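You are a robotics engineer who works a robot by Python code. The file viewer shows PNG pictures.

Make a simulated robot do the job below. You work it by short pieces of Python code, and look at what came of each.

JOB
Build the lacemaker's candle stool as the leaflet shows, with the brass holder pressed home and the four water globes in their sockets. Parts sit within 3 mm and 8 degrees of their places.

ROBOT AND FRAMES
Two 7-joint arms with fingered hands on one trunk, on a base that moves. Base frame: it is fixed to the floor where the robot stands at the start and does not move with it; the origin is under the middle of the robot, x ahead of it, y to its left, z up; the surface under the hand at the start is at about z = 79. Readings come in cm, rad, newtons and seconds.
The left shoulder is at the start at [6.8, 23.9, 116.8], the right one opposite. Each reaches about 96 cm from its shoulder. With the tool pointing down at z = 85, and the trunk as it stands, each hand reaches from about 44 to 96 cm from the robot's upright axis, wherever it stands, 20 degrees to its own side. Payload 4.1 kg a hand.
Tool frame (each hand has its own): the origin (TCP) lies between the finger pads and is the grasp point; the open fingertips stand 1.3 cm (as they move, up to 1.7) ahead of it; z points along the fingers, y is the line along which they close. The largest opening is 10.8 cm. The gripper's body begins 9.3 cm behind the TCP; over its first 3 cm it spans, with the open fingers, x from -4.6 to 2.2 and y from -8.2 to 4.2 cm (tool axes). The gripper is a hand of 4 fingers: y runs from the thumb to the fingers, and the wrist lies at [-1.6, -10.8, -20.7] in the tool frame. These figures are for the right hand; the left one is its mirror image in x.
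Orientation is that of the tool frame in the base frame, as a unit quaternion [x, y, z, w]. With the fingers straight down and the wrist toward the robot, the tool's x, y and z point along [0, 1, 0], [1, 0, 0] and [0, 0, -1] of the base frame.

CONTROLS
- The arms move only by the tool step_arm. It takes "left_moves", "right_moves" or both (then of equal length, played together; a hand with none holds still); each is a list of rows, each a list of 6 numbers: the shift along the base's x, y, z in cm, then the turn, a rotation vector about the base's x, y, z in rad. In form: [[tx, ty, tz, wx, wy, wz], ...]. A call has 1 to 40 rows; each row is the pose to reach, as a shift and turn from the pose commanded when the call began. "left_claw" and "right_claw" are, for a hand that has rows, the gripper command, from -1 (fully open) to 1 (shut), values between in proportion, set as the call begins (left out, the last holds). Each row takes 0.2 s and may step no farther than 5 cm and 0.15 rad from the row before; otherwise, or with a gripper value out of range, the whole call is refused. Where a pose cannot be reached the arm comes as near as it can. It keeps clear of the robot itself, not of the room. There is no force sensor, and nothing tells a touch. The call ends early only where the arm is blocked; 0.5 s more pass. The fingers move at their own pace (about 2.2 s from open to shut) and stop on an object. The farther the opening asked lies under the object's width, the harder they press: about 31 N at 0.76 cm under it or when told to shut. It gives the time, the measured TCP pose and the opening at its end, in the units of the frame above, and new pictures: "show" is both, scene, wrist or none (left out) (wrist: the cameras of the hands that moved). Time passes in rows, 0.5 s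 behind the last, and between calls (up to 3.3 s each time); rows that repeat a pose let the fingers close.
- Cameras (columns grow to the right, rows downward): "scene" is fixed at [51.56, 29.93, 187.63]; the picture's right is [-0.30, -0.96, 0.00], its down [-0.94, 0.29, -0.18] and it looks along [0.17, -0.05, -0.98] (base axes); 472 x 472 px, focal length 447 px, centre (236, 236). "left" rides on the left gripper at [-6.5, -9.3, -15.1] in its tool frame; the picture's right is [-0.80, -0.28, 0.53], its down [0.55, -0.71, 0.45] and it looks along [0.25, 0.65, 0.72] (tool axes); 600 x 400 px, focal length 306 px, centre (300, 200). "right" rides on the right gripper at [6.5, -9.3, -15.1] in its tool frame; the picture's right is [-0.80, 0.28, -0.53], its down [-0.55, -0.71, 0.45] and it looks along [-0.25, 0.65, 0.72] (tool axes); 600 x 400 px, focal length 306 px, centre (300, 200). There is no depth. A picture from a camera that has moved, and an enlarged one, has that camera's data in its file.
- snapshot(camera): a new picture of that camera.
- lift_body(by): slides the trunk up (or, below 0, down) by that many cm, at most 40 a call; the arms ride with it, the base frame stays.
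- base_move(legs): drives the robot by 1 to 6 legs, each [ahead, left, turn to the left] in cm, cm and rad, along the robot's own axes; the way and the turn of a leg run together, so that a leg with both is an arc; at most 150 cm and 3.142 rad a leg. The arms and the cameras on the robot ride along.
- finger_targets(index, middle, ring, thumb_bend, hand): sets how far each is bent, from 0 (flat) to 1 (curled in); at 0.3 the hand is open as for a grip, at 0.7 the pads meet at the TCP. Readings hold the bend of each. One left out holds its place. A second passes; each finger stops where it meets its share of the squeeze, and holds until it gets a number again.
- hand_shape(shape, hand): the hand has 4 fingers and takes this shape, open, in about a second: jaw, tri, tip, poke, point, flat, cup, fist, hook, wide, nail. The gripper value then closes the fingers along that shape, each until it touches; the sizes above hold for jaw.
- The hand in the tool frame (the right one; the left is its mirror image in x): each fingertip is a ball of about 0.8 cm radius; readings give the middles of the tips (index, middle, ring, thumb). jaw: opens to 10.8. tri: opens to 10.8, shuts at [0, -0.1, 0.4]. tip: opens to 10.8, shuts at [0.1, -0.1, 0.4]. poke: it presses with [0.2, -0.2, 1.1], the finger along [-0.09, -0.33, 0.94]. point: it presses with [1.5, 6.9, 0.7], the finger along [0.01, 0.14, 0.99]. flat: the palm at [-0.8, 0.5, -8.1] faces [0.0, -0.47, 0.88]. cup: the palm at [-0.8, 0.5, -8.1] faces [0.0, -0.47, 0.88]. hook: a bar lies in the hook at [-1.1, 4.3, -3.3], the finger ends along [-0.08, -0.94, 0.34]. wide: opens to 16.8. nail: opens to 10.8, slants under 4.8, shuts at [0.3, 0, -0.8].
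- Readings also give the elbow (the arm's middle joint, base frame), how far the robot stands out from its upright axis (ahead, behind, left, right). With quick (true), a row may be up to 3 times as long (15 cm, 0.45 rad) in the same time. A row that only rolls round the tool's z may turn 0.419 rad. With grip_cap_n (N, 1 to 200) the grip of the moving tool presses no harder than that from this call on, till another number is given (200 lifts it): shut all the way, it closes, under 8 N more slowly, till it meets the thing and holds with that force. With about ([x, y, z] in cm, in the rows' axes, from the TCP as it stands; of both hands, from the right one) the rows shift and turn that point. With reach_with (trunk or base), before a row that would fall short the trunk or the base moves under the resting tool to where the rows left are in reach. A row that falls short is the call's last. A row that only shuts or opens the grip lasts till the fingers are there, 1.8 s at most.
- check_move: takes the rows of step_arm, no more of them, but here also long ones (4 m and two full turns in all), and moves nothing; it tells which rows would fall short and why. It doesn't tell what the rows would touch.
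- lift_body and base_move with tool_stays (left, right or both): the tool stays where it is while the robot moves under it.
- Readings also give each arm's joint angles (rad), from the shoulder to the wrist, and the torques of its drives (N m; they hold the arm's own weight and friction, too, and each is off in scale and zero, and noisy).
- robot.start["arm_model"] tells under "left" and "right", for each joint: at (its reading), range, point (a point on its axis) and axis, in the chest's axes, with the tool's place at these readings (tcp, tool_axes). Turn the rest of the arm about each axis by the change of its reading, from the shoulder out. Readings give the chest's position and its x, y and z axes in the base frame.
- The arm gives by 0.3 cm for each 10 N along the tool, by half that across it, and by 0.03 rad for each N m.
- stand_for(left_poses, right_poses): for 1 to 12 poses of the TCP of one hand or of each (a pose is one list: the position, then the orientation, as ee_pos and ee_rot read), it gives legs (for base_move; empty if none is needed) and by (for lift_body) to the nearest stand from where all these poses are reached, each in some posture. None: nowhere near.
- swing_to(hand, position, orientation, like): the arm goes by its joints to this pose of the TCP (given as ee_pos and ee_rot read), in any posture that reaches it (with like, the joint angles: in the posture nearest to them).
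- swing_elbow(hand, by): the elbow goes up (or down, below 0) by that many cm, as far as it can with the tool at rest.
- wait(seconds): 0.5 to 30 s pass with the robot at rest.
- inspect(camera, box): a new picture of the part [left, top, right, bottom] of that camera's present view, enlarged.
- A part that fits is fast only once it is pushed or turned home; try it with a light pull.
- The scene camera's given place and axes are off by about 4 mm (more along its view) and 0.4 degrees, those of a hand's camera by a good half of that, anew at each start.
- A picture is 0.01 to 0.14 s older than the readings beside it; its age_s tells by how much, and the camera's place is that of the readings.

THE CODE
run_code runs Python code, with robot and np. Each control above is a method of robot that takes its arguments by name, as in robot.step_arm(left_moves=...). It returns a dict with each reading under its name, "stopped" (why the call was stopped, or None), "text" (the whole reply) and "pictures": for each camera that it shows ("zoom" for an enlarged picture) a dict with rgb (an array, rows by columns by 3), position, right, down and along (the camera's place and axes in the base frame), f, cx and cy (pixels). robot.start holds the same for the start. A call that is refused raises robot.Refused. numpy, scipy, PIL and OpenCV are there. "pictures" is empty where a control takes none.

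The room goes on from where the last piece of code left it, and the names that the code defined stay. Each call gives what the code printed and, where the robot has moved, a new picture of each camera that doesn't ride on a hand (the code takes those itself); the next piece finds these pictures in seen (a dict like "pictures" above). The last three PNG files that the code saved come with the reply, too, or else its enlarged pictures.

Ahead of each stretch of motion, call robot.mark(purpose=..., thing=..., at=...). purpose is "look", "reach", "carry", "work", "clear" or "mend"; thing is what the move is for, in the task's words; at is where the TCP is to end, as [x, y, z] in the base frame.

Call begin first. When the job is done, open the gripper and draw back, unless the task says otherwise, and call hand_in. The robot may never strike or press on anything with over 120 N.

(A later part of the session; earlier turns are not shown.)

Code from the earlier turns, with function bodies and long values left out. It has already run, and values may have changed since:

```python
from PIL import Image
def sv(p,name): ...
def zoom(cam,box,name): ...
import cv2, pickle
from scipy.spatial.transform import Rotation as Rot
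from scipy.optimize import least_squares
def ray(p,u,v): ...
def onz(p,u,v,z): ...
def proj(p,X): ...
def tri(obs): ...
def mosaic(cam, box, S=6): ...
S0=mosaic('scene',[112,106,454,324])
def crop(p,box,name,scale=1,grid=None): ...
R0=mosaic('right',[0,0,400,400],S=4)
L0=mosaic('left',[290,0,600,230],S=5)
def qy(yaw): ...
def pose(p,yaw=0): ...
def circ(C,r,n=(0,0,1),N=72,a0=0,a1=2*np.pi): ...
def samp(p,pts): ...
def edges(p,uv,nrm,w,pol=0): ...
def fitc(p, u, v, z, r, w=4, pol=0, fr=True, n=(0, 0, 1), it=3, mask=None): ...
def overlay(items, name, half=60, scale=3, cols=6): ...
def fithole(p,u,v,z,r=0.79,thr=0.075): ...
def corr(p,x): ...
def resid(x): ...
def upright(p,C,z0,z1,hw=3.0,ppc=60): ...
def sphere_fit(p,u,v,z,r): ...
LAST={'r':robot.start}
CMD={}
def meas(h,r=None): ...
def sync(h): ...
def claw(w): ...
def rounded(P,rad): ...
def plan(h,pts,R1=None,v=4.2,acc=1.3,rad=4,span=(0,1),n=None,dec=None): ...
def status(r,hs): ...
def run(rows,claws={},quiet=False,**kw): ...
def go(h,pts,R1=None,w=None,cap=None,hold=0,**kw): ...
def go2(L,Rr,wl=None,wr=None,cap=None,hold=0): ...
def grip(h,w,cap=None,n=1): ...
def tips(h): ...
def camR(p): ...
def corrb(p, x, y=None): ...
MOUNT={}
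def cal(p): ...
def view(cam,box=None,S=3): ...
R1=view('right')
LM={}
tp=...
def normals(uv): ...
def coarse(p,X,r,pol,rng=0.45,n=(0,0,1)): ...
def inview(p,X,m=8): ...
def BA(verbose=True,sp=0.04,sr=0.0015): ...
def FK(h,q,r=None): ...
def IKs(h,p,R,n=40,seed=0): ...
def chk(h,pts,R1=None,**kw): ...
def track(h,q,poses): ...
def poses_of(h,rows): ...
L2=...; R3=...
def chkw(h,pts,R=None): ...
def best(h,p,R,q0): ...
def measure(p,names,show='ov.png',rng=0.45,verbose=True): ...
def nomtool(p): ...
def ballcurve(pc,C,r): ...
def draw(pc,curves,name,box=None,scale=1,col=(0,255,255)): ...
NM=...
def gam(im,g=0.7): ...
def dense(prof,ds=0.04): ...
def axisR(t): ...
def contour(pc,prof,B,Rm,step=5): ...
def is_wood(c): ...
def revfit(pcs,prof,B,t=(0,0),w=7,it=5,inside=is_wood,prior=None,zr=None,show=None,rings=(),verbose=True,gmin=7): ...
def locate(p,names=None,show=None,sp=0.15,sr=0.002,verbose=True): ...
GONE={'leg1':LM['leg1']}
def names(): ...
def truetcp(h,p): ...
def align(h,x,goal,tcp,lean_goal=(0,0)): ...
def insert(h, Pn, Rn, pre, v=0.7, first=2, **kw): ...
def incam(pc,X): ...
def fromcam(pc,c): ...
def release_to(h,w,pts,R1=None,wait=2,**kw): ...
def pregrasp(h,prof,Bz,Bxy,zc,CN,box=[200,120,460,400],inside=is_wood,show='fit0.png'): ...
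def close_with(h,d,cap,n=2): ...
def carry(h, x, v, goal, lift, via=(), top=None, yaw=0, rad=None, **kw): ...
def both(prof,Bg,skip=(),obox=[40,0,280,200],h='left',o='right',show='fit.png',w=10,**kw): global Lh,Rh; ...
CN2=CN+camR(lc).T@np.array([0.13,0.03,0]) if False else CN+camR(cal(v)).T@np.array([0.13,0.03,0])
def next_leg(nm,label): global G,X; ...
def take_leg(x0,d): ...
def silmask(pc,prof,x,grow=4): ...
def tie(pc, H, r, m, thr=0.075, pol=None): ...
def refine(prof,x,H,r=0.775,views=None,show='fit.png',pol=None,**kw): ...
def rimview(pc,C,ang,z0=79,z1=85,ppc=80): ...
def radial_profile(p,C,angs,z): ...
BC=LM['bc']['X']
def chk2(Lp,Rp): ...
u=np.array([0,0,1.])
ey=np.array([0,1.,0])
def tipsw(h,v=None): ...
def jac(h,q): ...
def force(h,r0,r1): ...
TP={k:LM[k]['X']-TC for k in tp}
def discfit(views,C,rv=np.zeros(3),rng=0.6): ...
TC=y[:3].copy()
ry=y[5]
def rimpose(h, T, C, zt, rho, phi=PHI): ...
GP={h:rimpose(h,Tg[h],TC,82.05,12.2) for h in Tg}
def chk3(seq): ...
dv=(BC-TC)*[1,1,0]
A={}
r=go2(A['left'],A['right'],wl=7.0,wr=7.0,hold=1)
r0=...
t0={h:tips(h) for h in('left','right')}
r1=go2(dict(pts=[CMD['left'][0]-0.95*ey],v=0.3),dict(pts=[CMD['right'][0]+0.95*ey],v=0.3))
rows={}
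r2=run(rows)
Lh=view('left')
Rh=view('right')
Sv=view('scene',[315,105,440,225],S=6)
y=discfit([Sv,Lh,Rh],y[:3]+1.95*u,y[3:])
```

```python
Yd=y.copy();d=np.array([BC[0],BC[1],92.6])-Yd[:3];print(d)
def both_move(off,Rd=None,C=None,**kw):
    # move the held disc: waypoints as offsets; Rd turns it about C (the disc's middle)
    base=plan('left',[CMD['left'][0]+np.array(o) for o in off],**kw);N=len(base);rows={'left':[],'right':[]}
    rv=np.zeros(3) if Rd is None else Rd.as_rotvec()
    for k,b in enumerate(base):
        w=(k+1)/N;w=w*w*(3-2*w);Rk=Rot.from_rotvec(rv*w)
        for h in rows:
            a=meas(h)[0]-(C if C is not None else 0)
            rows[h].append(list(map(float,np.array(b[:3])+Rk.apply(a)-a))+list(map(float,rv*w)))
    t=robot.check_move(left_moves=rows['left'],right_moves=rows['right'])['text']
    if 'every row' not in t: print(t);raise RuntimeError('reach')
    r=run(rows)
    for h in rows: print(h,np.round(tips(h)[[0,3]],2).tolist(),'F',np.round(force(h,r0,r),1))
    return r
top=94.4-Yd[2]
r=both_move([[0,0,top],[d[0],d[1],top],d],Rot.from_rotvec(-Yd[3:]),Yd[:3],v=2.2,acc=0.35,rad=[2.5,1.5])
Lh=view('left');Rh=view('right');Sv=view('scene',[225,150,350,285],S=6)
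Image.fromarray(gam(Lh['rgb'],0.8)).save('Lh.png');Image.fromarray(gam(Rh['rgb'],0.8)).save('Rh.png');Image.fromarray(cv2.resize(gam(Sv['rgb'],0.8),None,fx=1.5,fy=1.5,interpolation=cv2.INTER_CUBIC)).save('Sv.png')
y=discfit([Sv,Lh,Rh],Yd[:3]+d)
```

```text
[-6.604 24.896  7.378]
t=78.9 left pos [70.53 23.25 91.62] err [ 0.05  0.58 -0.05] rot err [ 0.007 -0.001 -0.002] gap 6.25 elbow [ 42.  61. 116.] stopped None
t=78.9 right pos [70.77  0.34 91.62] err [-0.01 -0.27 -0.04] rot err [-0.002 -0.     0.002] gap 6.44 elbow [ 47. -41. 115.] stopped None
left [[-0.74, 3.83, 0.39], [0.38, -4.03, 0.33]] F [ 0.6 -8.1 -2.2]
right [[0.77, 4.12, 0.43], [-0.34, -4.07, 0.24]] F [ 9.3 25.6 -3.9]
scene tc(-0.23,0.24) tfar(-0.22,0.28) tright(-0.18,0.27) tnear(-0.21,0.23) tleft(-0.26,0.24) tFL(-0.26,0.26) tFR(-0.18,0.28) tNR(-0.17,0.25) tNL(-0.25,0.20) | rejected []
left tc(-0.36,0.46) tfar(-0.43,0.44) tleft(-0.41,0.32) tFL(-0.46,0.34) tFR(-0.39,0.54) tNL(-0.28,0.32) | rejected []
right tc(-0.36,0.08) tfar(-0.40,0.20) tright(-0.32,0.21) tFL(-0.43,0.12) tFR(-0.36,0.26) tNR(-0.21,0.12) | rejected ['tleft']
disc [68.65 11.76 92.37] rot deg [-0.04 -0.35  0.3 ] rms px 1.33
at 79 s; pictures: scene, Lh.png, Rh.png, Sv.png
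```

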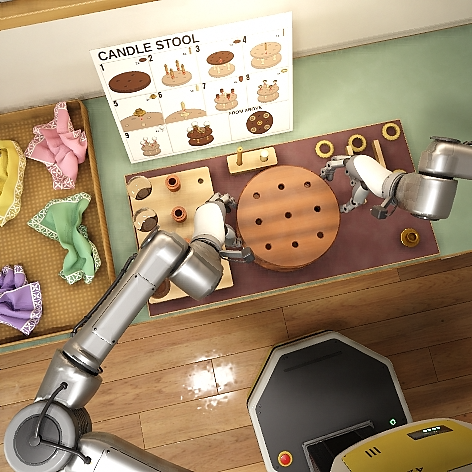

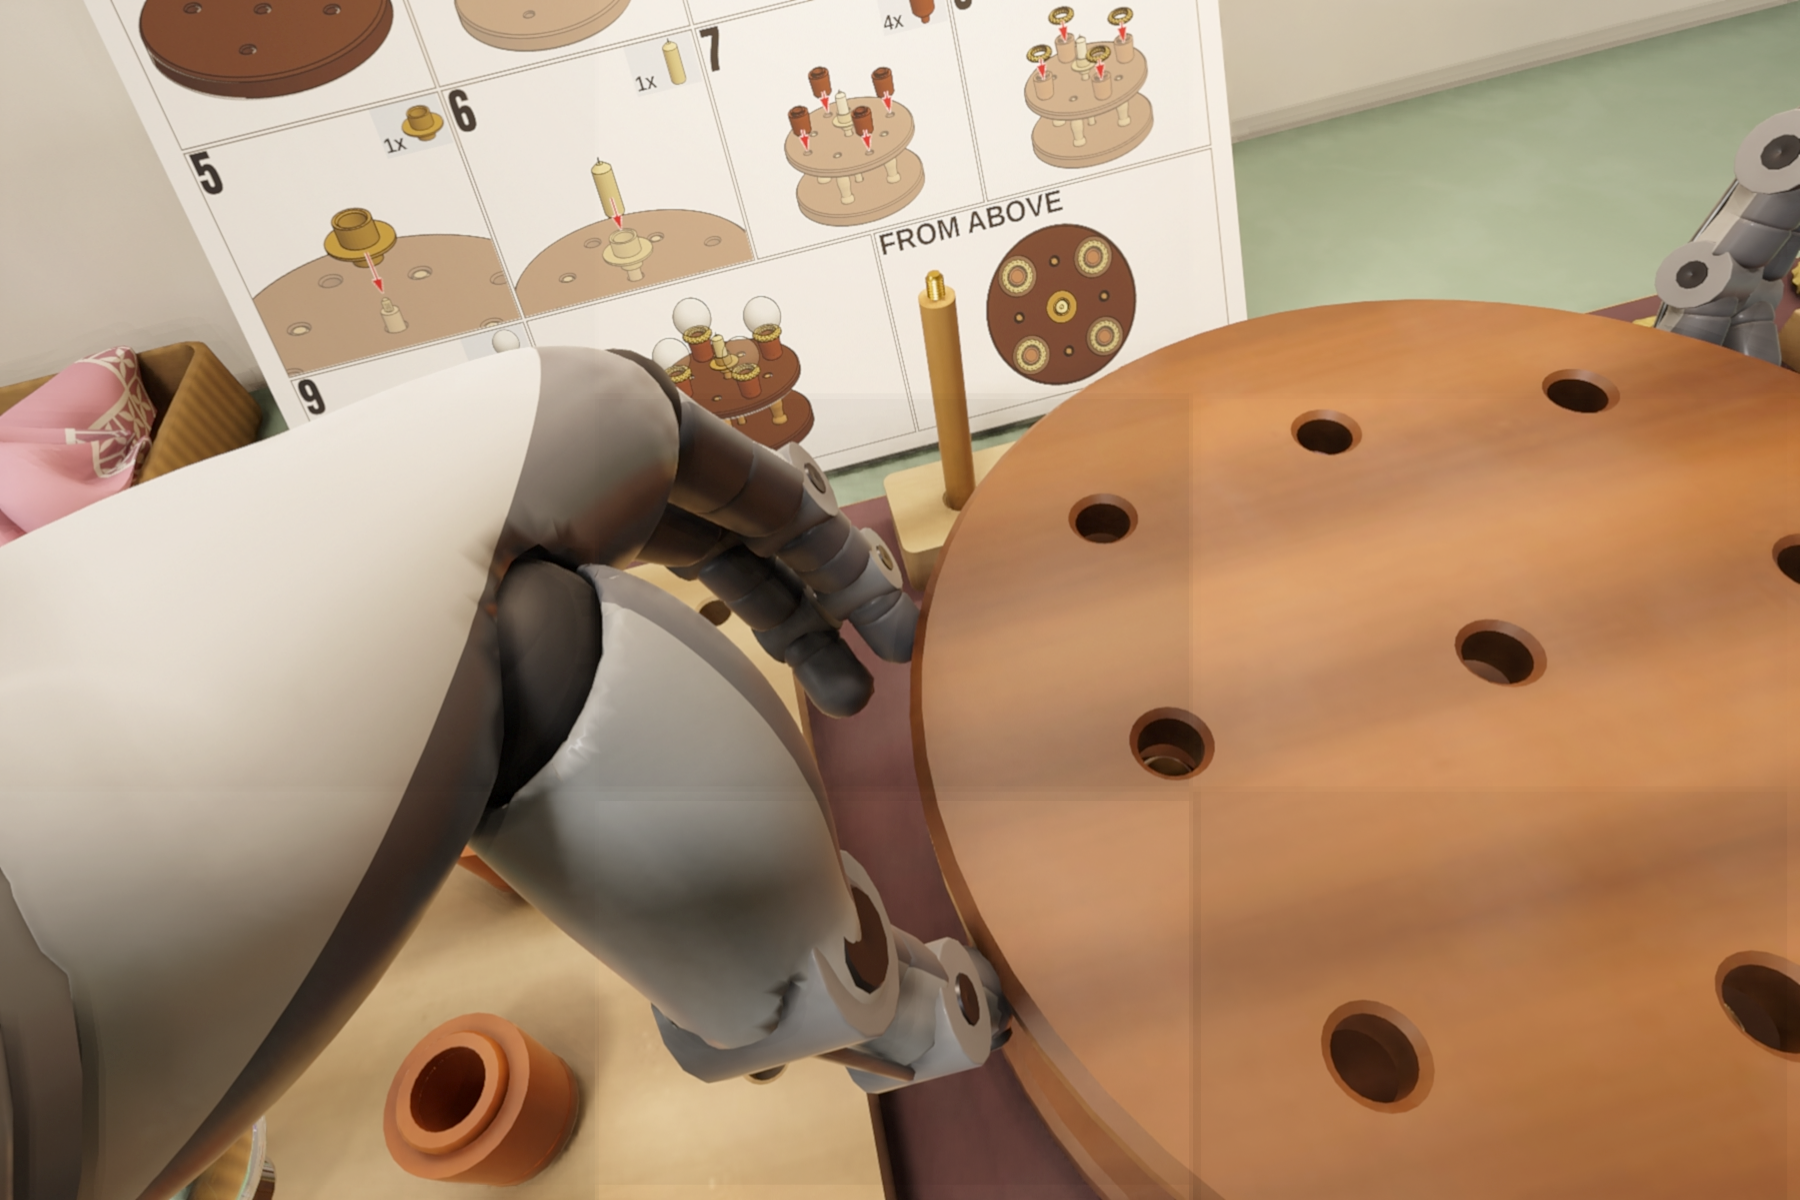

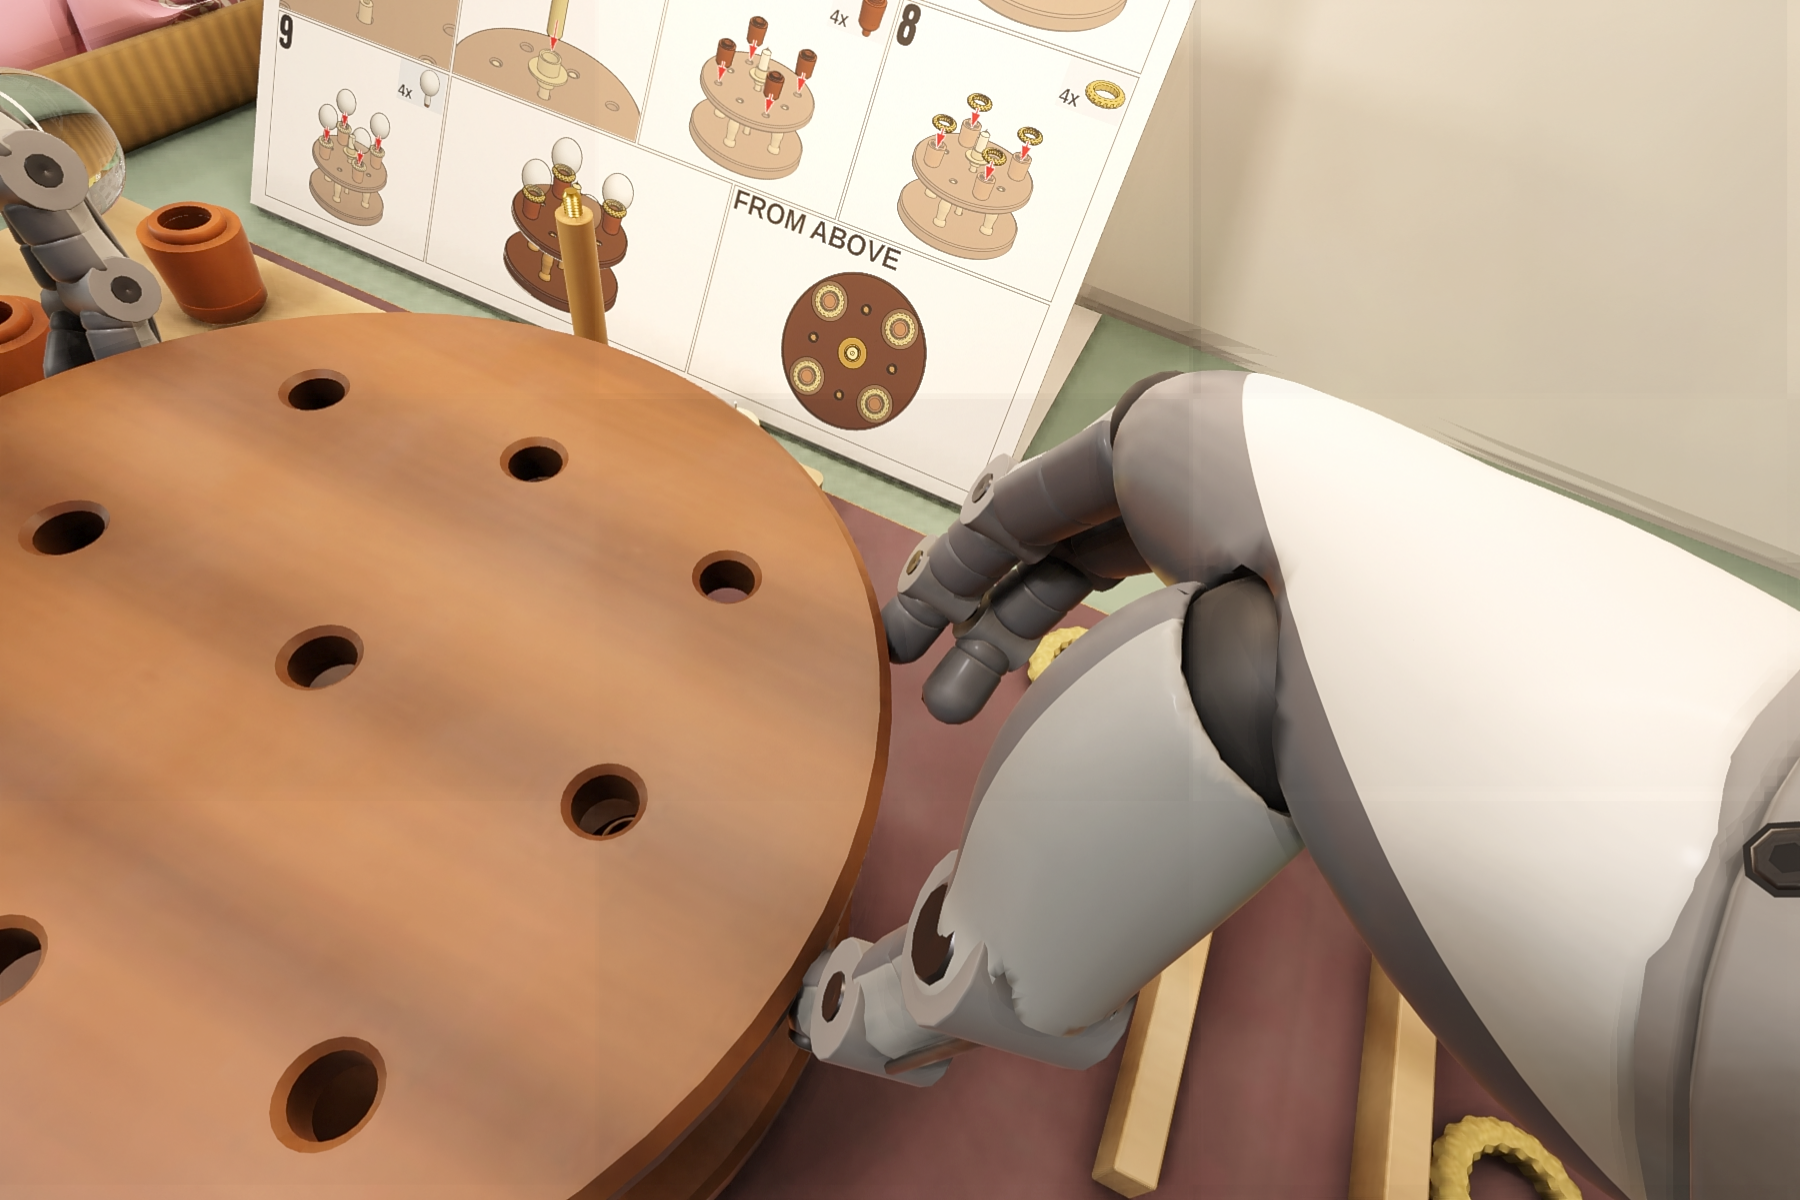

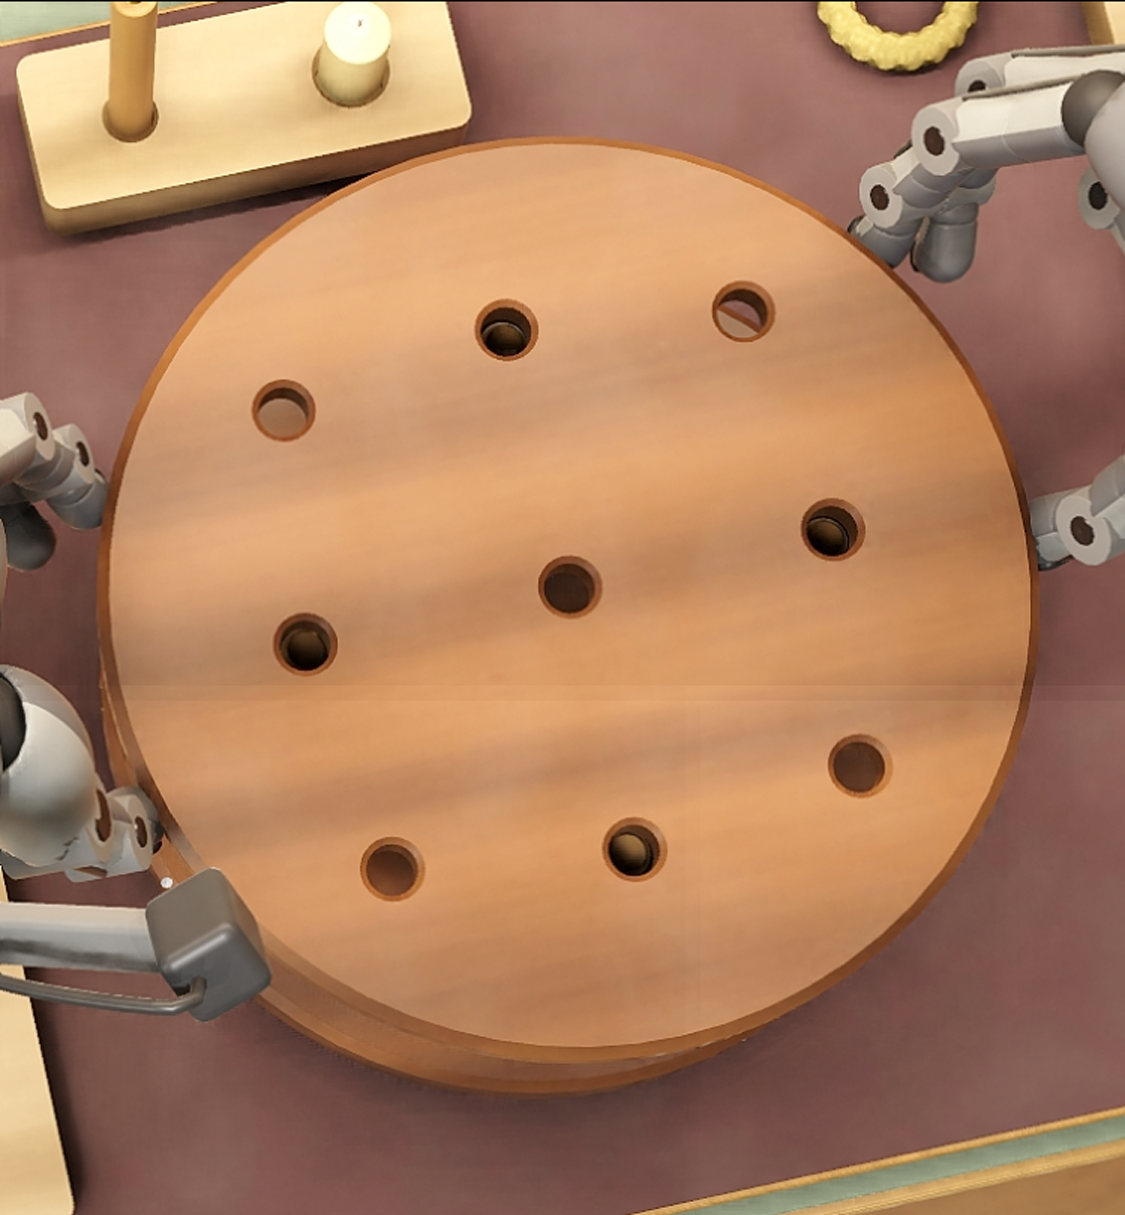

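```python
def discfit2(views,y0,extra=('cup1','cup2','cup3','cup4')):
    for k in tp: LM[k]['X']=y0[:3]+Rot.from_rotvec(y0[3:]).apply(TP[k])
    D=[]
    for v in views:
        v.pop('jit',None);o=measure(v,list(tp)+[k for k in extra if k not in GONE],None,rng=0.5,verbose=False)
        lite={k:v[k] for k in('position','right','down','along','f','cx','cy','piv') if k in v}
        D.append((v['cam'],lite,o));v['obs']={};print(v['cam'],list(o))
    def f(z):
        r=[];R=Rot.from_rotvec(z[3:6])
        for i,(cam,lite,o) in enumerate(D):
            j=z[6+6*i:12+6*i]
            r+=list(j[:3]/(0.1 if cam!='scene' else 0.002))+list(j[3:]/(0.002 if cam!='scene' else 1e-5))
            if o:
                X=np.array([z[:3]+R.apply(TP[k]) if k in tp else LM[k]['X'] for k in o])
                r+=list(((proj(corrb(lite,MOUNT[cam],j),X)-np.array(list(o.values())))/0.35).ravel())
        return np.array(r)
    res=least_squares(f,np.r_[y0,np.zeros(6*len(D))],loss='soft_l1',x_scale='jac');z=res.x;sd=np.sqrt(np.diag(np.linalg.inv(res.jac.T@res.jac)))[:6]
    for i,v in enumerate(views):
        if v['cam']!='scene': v['jit']=z[6+6*i:12+6*i]
    for k in tp: LM[k]['X']=z[:3]+Rot.from_rotvec(z[3:6]).apply(TP[k])
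    print('disc',np.round(z[:3],3),'rot deg',np.round(np.degrees(z[3:6]),2),'sd',np.round(sd*[1,1,1,57,57,57],3),'cost',round(res.cost,1));return z[:6]
y=discfit2([Sv,Lh,Rh],y)
pairs=[('tfar','bfar'),('tright','bright'),('tnear','bnear'),('tleft','bleft')]
A_=np.array([TP[a][:2] for a,b in pairs]);B_=np.array([LM[b]['X'][:2] for a,b in pairs]);cB=B_.mean(0)+[0.01,0.02]
YAW=np.arctan2((A_[:,0]*(B_-B_.mean(0))[:,1]-A_[:,1]*(B_-B_.mean(0))[:,0]).sum(),(A_*(B_-B_.mean(0))).sum());print(cB,np.degrees(YAW),A_.mean(0))
for a,b in pairs: print(a,np.round(LM[a]['X']-LM[b]['X'],2))
```

```text
scene ['tc', 'tfar', 'tright', 'tnear', 'tleft', 'tFL', 'tFR', 'tNR', 'tNL']
left ['tc', 'tfar', 'tleft', 'tFL', 'tFR', 'tNL', 'cup2']
right ['tc', 'tfar', 'tright', 'tFL', 'tFR', 'tNR', 'cup4']
disc [68.722 11.7   92.298] rot deg [-0.01 -0.88  0.32] sd [0.007 0.008 0.031 0.075 0.1   0.027] cost 5.2
[68.899 11.525] 0.0053425821053102365 [-0.003 -0.008]
tfar [-0.17  0.22 10.3 ]
tright [-0.13  0.18 10.2 ]
tnear [-0.18  0.15 10.1 ]
tleft [-0.2   0.19 10.22]
at 79 s; pictures: none, as the robot has not moved
```

```python
d=np.array([cB[0]-y[0],cB[1]-y[1],-0.3])
Rd=Rot.from_rotvec([0,0,YAW])*Rot.from_rotvec(-y[3:])
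r=both_move([d],Rd,y[:3],v=0.25,acc=0.3)
Lh=view('left');Rh=view('right');Sv=view('scene',[225,150,350,285],S=6)
y=discfit2([Sv,Lh,Rh],np.r_[y[:3]+d,0,0,0])
for a,b in pairs: print(a,np.round(LM[a]['X']-LM[b]['X'],2))
```

```text
t=79.9 left pos [70.89 23.13 91.34] err [ 0.18  0.64 -0.01] rot err [ 0.007 -0.003 -0.001] gap 6.25 elbow [ 43.  61. 116.] stopped None
t=79.9 right pos [70.94  0.16 91.25] err [ 0.05 -0.26 -0.08] rot err [-0.004 -0.001  0.002] gap 6.44 elbow [ 47. -40. 115.] stopped None
left [[-0.74, 3.83, 0.39], [0.38, -4.03, 0.33]] F [ 0.3 -8.5 -1.8]
right [[0.77, 4.12, 0.43], [-0.34, -4.07, 0.24]] F [ 8.7 25.3 -3.8]
scene ['tc', 'tfar', 'tright', 'tnear', 'tleft', 'tFL', 'tFR', 'tNR', 'tNL']
left ['tc', 'tfar', 'tleft', 'tFL', 'tNL', 'cup2']
right ['tc', 'tfar', 'tright', 'tleft', 'tFL', 'tFR', 'tNR', 'cup4']
disc [68.946 11.534 91.967] rot deg [-0.01  0.12  0.11] sd [0.007 0.008 0.031 0.075 0.095 0.027] cost 4.5
tfar [0.05 0.03 9.85]
tright [0.07 0.02 9.87]
tnear [0.05 0.01 9.88]
tleft [0.05 0.03 9.87]
at 80 s; pictures: scene, 1016_zoom.png, 1017_zoom.png, 1018_zoom.png
```

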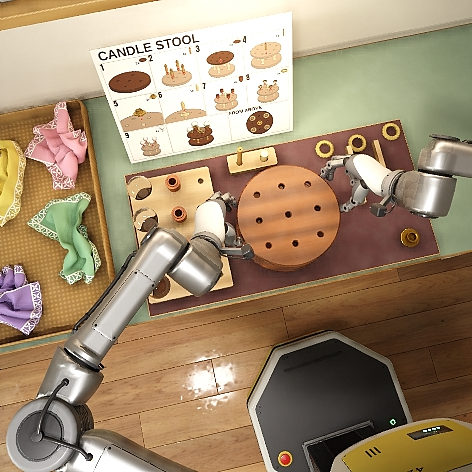

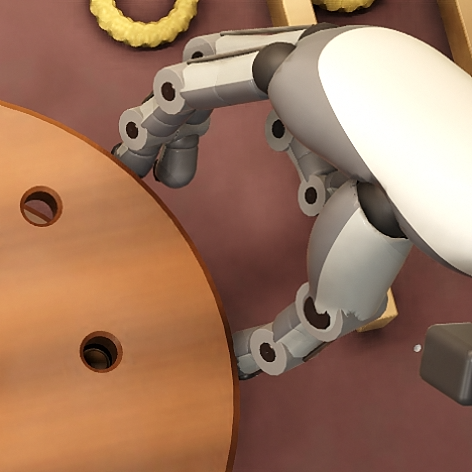

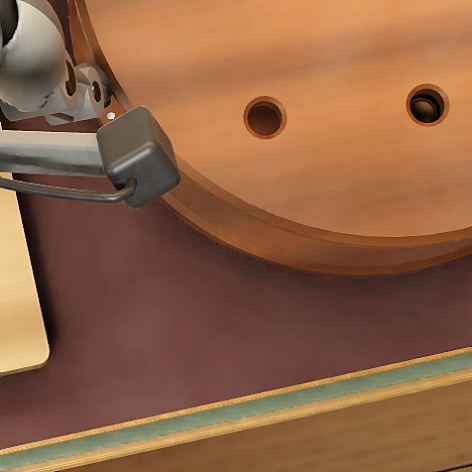

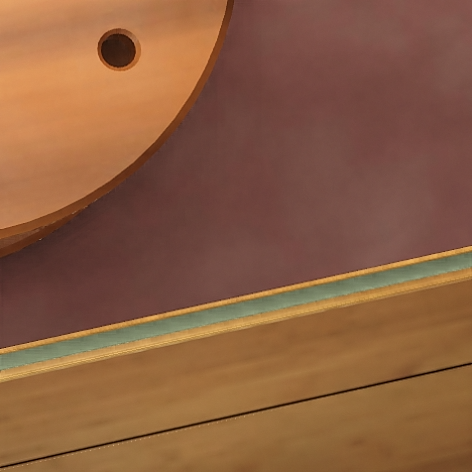

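```python
d=np.array([-0.04,-0.005,-1.52])
r=both_move([d],Rot.from_rotvec([0,0,-0.0015]),y[:3],v=0.3,acc=0.2)
Lh=view('left');Rh=view('right');Sv=view('scene',[225,150,350,285],S=6)
y=discfit2([Sv,Lh,Rh],np.r_[y[:3]+d,0,0,0])
for a,b in pairs: print(a,np.round(LM[a]['X']-LM[b]['X'],2))
Image.fromarray(cv2.resize(gam(Sv['rgb'],0.8),None,fx=1.5,fy=1.5,interpolation=cv2.INTER_CUBIC)).save('Sv.png')
```

```text
t=81.6 left pos [70.73 23.08 89.84] err [0.04 0.6  0.01] rot err [ 0.007 -0.003  0.001] gap 6.25 elbow [ 43.  61. 115.] stopped None
t=81.6 right pos [70.82 -0.   89.82] err [-0.01 -0.41  0.01] rot err [-0.004 -0.001  0.003] gap 6.44 elbow [ 47. -40. 114.] stopped None
left [[-0.74, 3.83, 0.39], [0.38, -4.1, 0.31]] F [-0.5 -7.2 -3.4]
right [[0.77, 4.12, 0.43], [-0.34, -4.07, 0.24]] F [ 7.1 25.3 -4.6]
scene ['tc', 'tfar', 'tright', 'tnear', 'tleft', 'tFL', 'tFR', 'tNR', 'tNL']
left ['tc', 'tfar', 'tleft', 'tFL', 'tNL', 'cup2']
right ['tc', 'tfar', 'tright', 'tleft', 'tFL', 'tFR', 'tNR', 'cup4']
disc [68.892 11.496 90.48 ] rot deg [-0.09  0.1  -0.05] sd [0.007 0.007 0.03  0.076 0.104 0.026] cost 5.7
tfar [-0.   -0.02  8.37]
tright [-0.01 -0.02  8.4 ]
tnear [-0.   -0.01  8.39]
tleft [ 0.01 -0.01  8.38]
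at 82 s; pictures: scene, Sv.png
```

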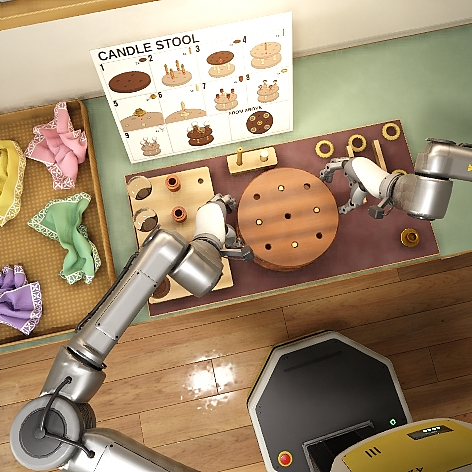

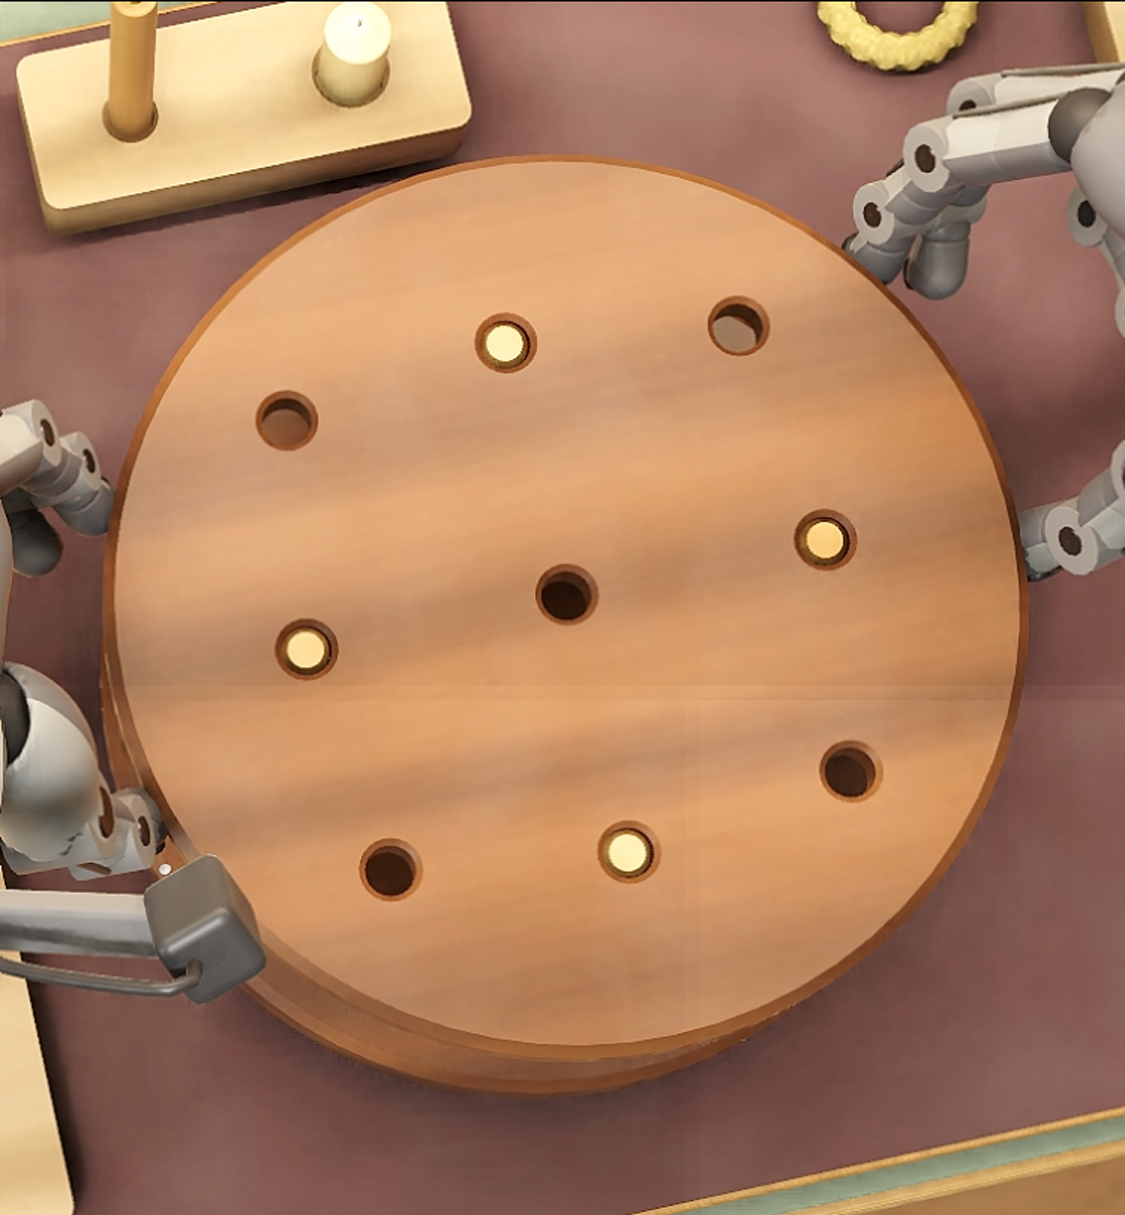

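```python
TY=y.copy()
for k in('tfar','tright','tnear','tleft','Pfar','Pright','Pnear','Pleft','bc'): GONE[k]=1
for k in('tc','tFL','tFR','tNR','tNL'): GONE.pop(k,None)
# the landmarks of the top have moved: freeze the old adjustment
Xp,e=tri([(cal(S0),768,253),(cal(R0),942,205),(cal(R1),778,362),(cal(L2),1010,19)]);print('post tip',Xp,np.round(e,2))
Xh,e=tri([(cal(S0),765,342),(cal(R0),851,397),(cal(L0),821,32)]);print('post hole',Xh,np.round(e,2))
def POSTP(Lw): return [(0.5,-Lw),(0.6,-Lw+0.1),(0.6,0),(0.29,0),(0.29,0.7),(0.17,0.84)]
xp,_=revfit([cal(R0),cal(R1),cal(L2),cal(R3)],POSTP(9.0),Xp-[0,0,0.84],zr=(-8.3,2),inside=None,w=4,show='fit.png')
def campix(h,P,R,X):
    t,M=NM[h];c=M.T@(R.inv().apply(np.array(X)-P)-t);return np.round([300+306*c[0]/c[2],200+306*c[1]/c[2]]).astype(int).tolist()
def ori(h,yaw,roll=0,pitch=0):
    s=1 if h=='left' else -1
    return Rot.from_rotvec([0,0,np.radians(yaw)])*Rot.from_rotvec([0,np.radians(pitch),0])*Rot.from_rotvec([-s*np.radians(roll),0,0])*qy(0)
PTS=[[68.9,11.5,90.5],[68.9,11.5,101],[63.8,17.8,92],[75.4,16.7,97],[74,5.2,92],[62.5,6.3,92]]
for P in([66,-13,104],[70,-14,106]):
    for yaw,roll in((0,35),(10,35),(20,25),(20,35),(10,45),(30,25)):
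        R=ori('right',yaw,roll);P=np.array(P,float)
        print(P,yaw,roll,[campix('right',P,R,X) for X in PTS],chk3({'right':[(CMD['right'][0]-2.5*ey,CMD['right'][1]),(P,R)]})[:75])
```

```text
post tip [86.645 17.111 92.088] [0.04 0.05 0.02 0.05]
post hole [86.65  17.097 82.329] [0.02 0.02 0.02]
B [86.69 17.11 91.35] lean deg [0. 0.] n 270 med res 0.33 sd [0.02 0.01 0.01 0.24 0.07]
[ 66. -13. 104.] 0 35 [[105, 254], [48, 189], [15, 272], [80, 167], [173, 224], [96, 313]] every row is in reach
[ 66. -13. 104.] 10 35 [[135, 227], [90, 162], [57, 233], [123, 145], [198, 208], [117, 281]] every row is in reach
[ 66. -13. 104.] 20 25 [[138, 182], [110, 108], [61, 168], [145, 97], [205, 178], [111, 231]] every row is in reach
[ 66. -13. 104.] 20 35 [[164, 207], [129, 141], [96, 202], [163, 128], [223, 196], [140, 254]] every row is in reach
[ 66. -13. 104.] 10 45 [[164, 250], [116, 192], [97, 261], [148, 175], [220, 225], [149, 301]] every row is in reach
[ 66. -13. 104.] 30 25 [[172, 168], [154, 96], [106, 147], [189, 90], [233, 172], [139, 210]] every row is in reach
[ 70. -14. 106.] 0 35 [[82, 291], [16, 235], [-13, 313], [56, 202], [152, 259], [67, 360]] every row is in reach
[ 70. -14. 106.] 10 35 [[110, 258], [58, 199], [29, 265], [99, 174], [175, 238], [87, 319]] every row is in reach
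[ 70. -14. 106.] 20 25 [[108, 206], [71, 137], [27, 194], [115, 120], [175, 202], [74, 261]] every row is in reach
[ 70. -14. 106.] 20 35 [[139, 232], [98, 172], [70, 228], [139, 153], [198, 222], [110, 285]] every row is in reach
[ 70. -14. 106.] 10 45 [[145, 281], [92, 230], [76, 294], [130, 204], [201, 257], [126, 339]] every row is in reach
[ 70. -14. 106.] 30 25 [[141, 187], [116, 119], [74, 167], [159, 108], [202, 192], [103, 233]] every row is in reach
at 82 s; pictures: scene
```

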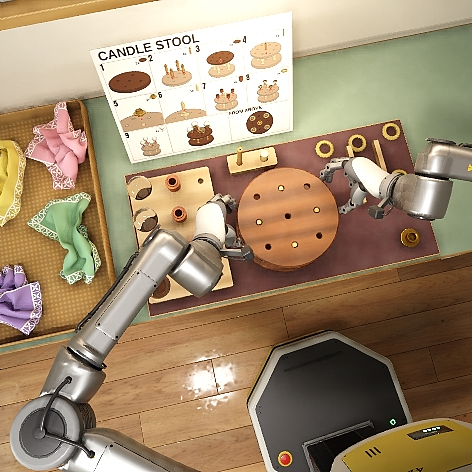

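```python
robot.mark(purpose='clear',thing='top disc',at=list(map(float,CMD['left'][0]+2*ey)))
go2(dict(pts=[CMD['left'][0]+2.0*ey],v=0.7,acc=0.25),dict(pts=[CMD['right'][0]-2.0*ey],v=0.7,acc=0.25))
PP=xp[:3].copy();G=PP+[-0.05,-0.1,-0.3]
robot.mark(purpose='reach',thing='centre post',at=list(map(float,G)))
p=CMD['left'][0]
L=dict(pts=[p+[0.5,2,7.5],[G[0],G[1],97.5],G],R1=qy(0),rad=[5,3.5],dec=0.8,span=(0.1,0.75));Rr=dict(pts=[CMD['right'][0]+[-1,-6,1],[68,-14,98]],R1=ori('right',20,35),rad=6)
a=plan('left',**L);b=plan('right',n=len(a),**Rr);print(robot.check_move(left_moves=a,right_moves=b)['text'].split('\n')[0])
r=go2(L,Rr,wl=3.8);print(tips('left').tolist())
Sv=view('scene',[225,150,350,285],S=6);Rh=view('right',[20,60,320,340],S=5);Lh=view('left')
y=discfit2([Sv,Rh],TY);TY=y.copy()
Image.fromarray(gam(Lh['rgb'],0.8)).save('Lh.png');Image.fromarray(gam(Rh['rgb'],0.8)).save('Rh.png')
```

```text
t=83.7 left pos [70.79 24.38 89.89] err [ 0.1  -0.1   0.06] rot err [ 0.    -0.002  0.   ] gap 7.16 elbow [ 42.  62. 116.] stopped None
t=83.7 right pos [70.75 -1.56 89.93] err [-0.08  0.03  0.12] rot err [-0.     0.001 -0.001] gap 7.15 elbow [ 46. -42. 114.] stopped None
every row is in reach
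t=87.3 left pos [86.54 16.87 91.04] err [-0.1  -0.14 -0.01] rot err [-0.001 -0.001 -0.003] gap 3.81 elbow [ 54.  44. 118.] stopped None
t=87.3 right pos [ 67.82 -14.09  98.13] err [-0.18 -0.09  0.13] rot err [-0.003 -0.001 -0.002] gap 7.16 elbow [ 35. -50. 116.] stopped None
[[-0.88, 2.59, 0.42], [0.95, 2.57, 0.43], [2.72, -0.77, -6.02], [0.16, -2.69, 0.32]]
scene ['tc', 'tfar', 'tright', 'tnear', 'tleft', 'tFL', 'tFR', 'tNR', 'tNL']
right ['tc', 'tright', 'tnear', 'tFL', 'tNR', 'tNL', 'cup2', 'cup3', 'cup4']
disc [68.893 11.508 90.475] rot deg [ 0.06  0.02 -0.04] sd [0.007 0.008 0.031 0.088 0.076 0.03 ] cost 2.9
at 87 s; pictures: scene, Lh.png, Rh.png
```

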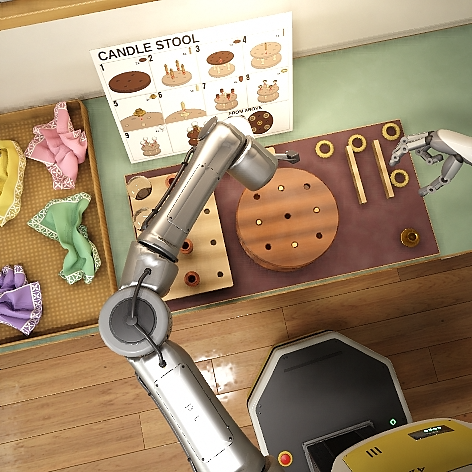

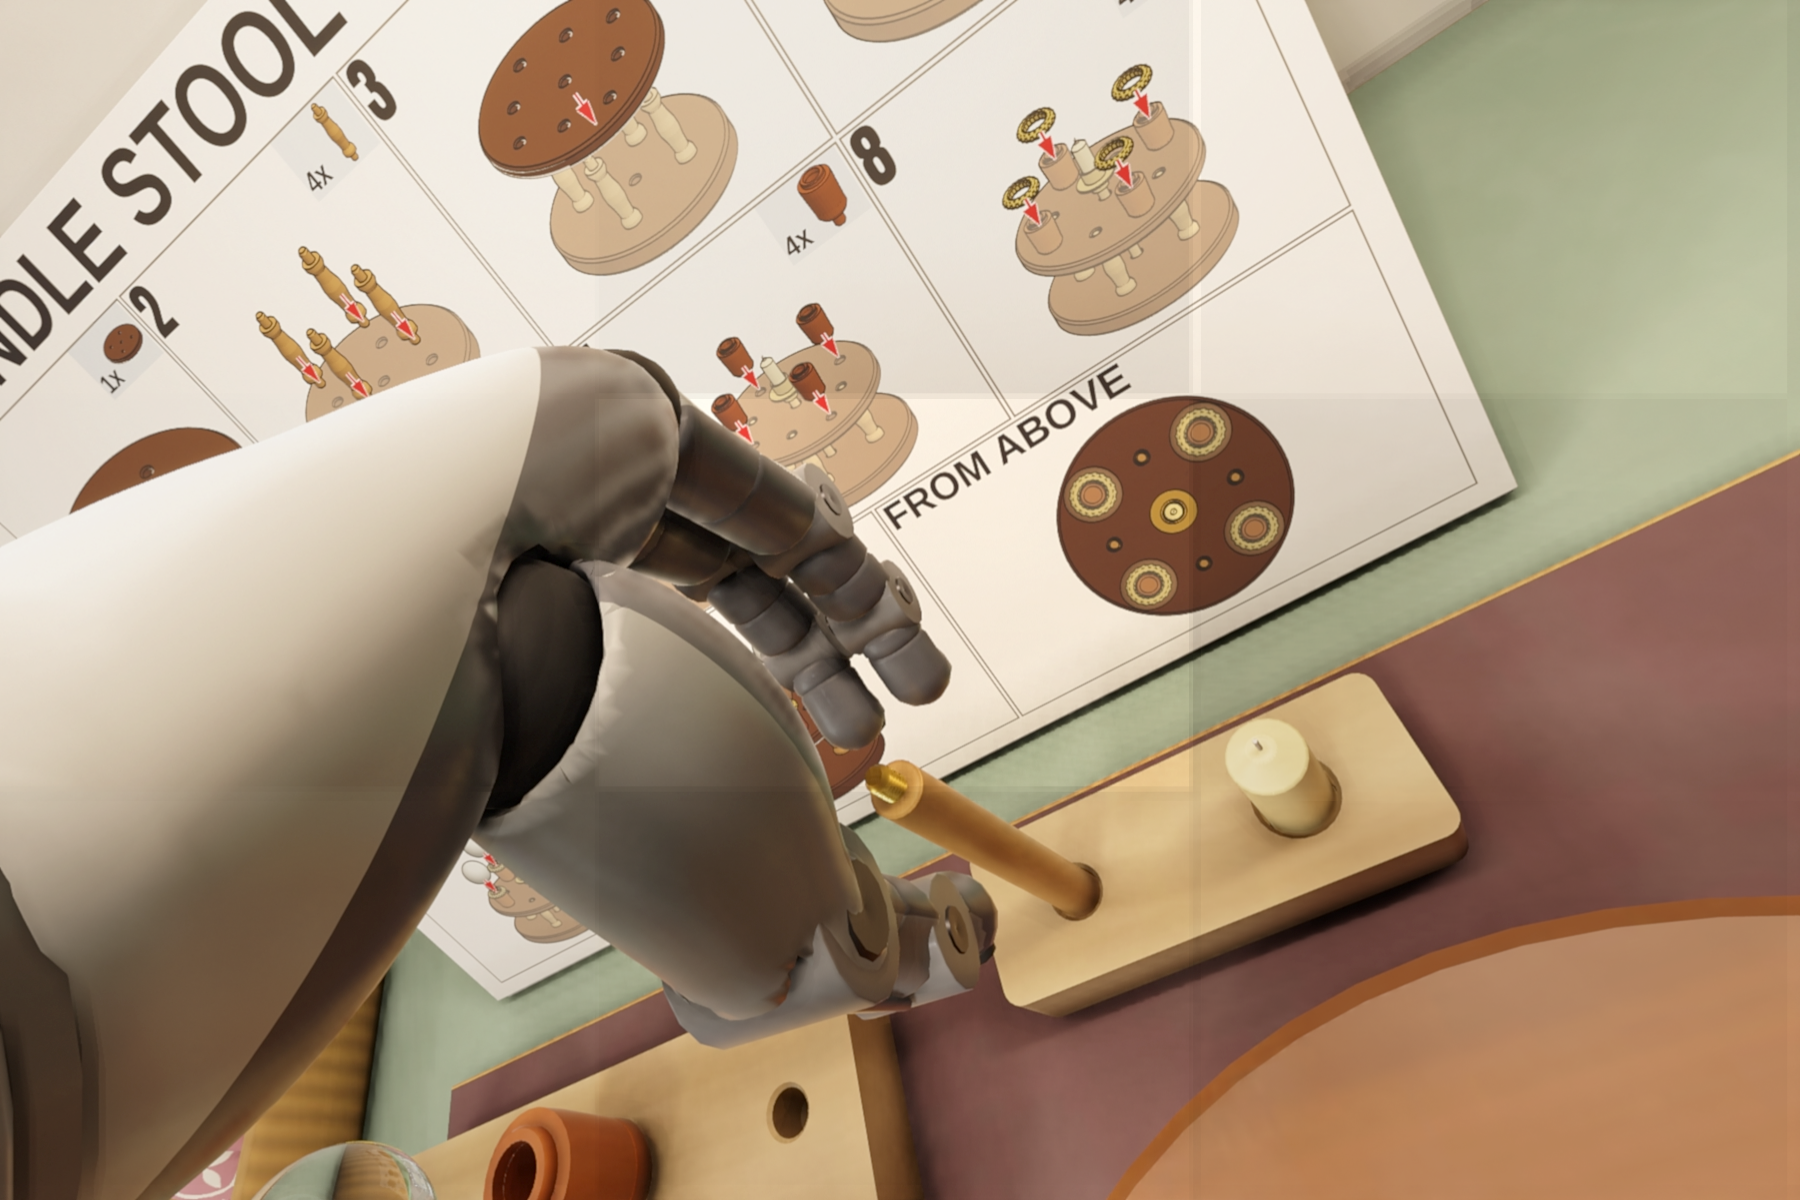

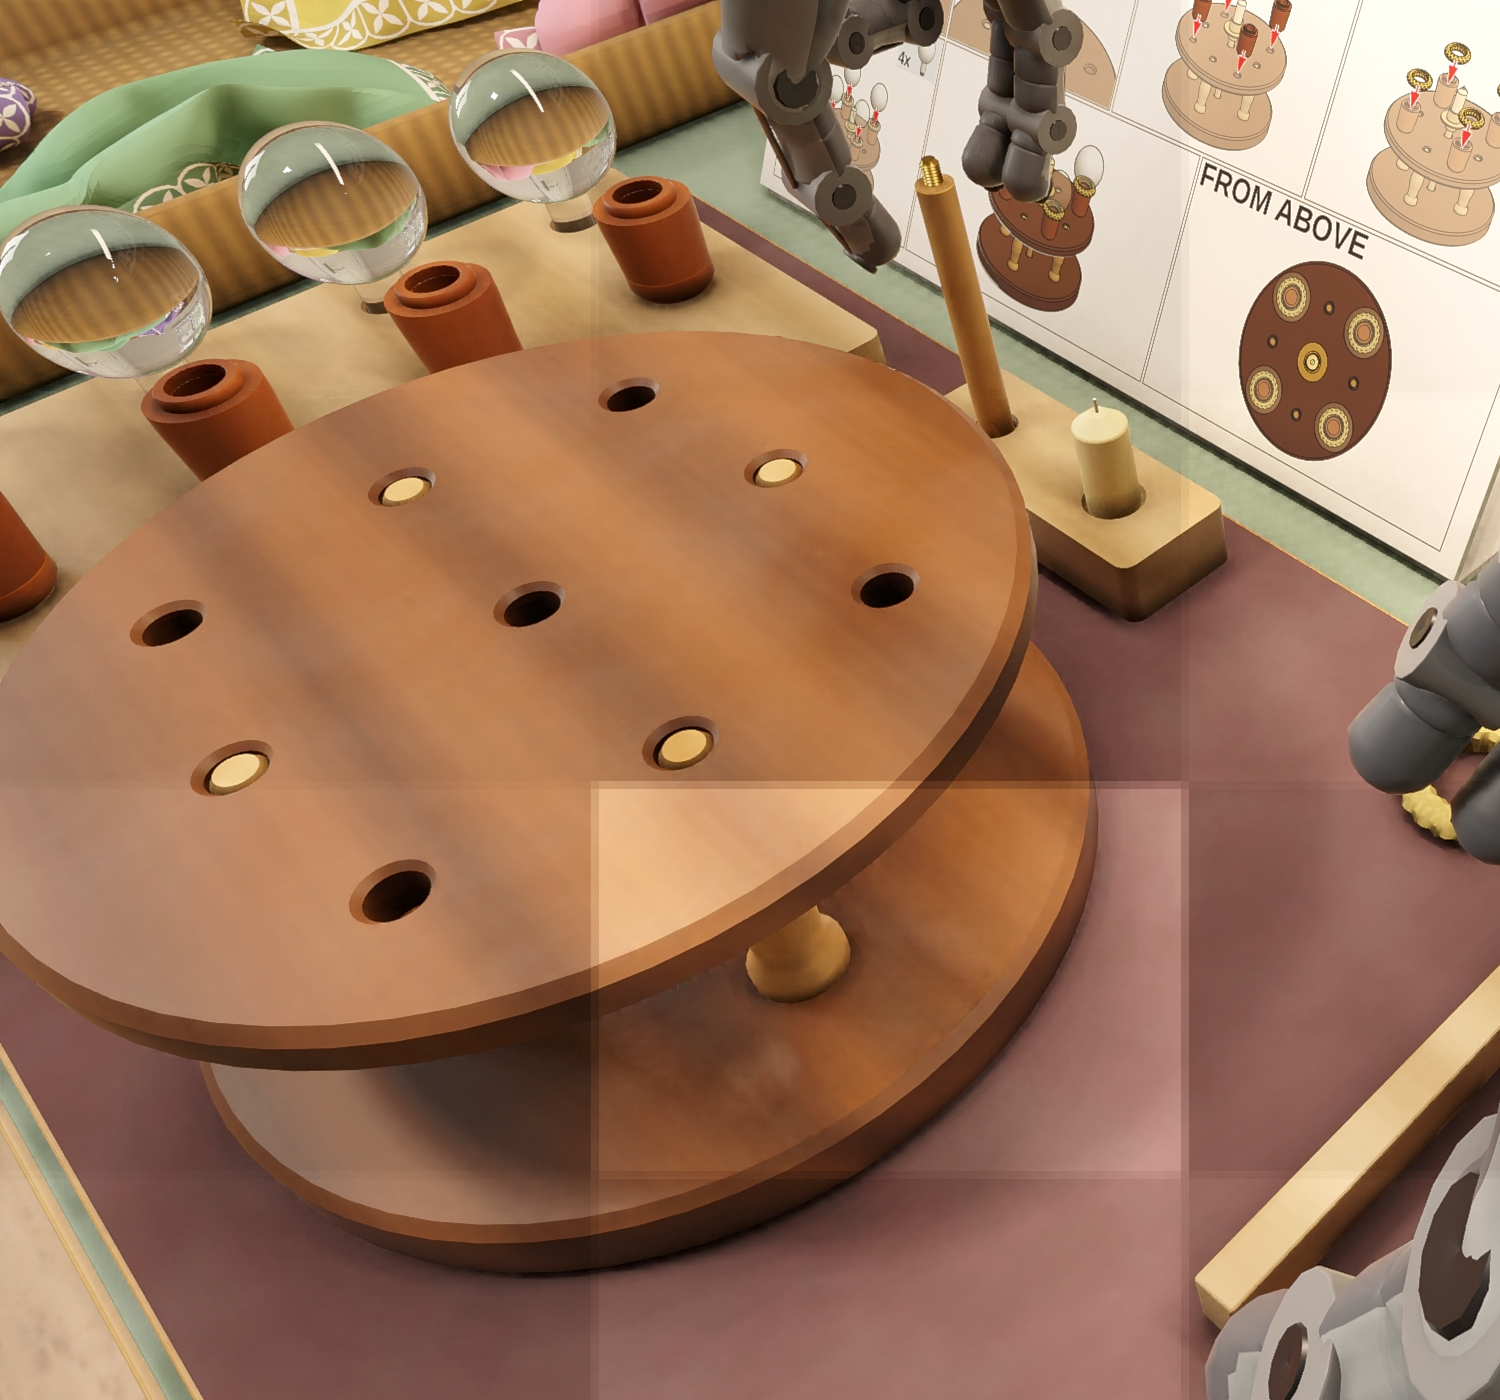

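```python
Lh['jit']=np.zeros(6);lc=cal(Lh);rc=cal(Rh)
x0,_=revfit([lc],POSTP(9.0),PP,zr=(-8.3,2),inside=None,w=8,prior=[1,1,0.1,0.002,0.002],rings=[(0.6,0)],show='fit0.png')
print(PP);Lh['jit'][:3]=PP-x0[:3];lc=cal(Lh)
d=PP+[0,0,-0.3]-fromcam(lc,CN2)-[0.1,0,0];print('grasp error',d,'nat centre',fromcam(lc,CN2))
T=tipsw('left',Lh);print(np.round(T,2))
im=draw(rc,[ballcurve(rc,t,0.72) for t in T[[0,1,3]]],None,box=[750,60,1120,330],scale=3);Image.fromarray(gam(im)).save('tips.png')
```

```text
B [86.67 17.08 91.32] lean deg [-0. -0.] n 130 med res 0.27 sd [0.03 0.02 0.05 0.1  0.08]
[86.686 17.106 91.354]
grasp error [-0.119 -0.078 -0.079] nat centre [86.705 17.184 91.133]
[[89.14 16.   90.66]
 [89.13 17.83 90.65]
 [85.78 19.62 97.09]
 [83.86 17.06 90.75]]
at 87 s; pictures: fit0.png, tips.png
```

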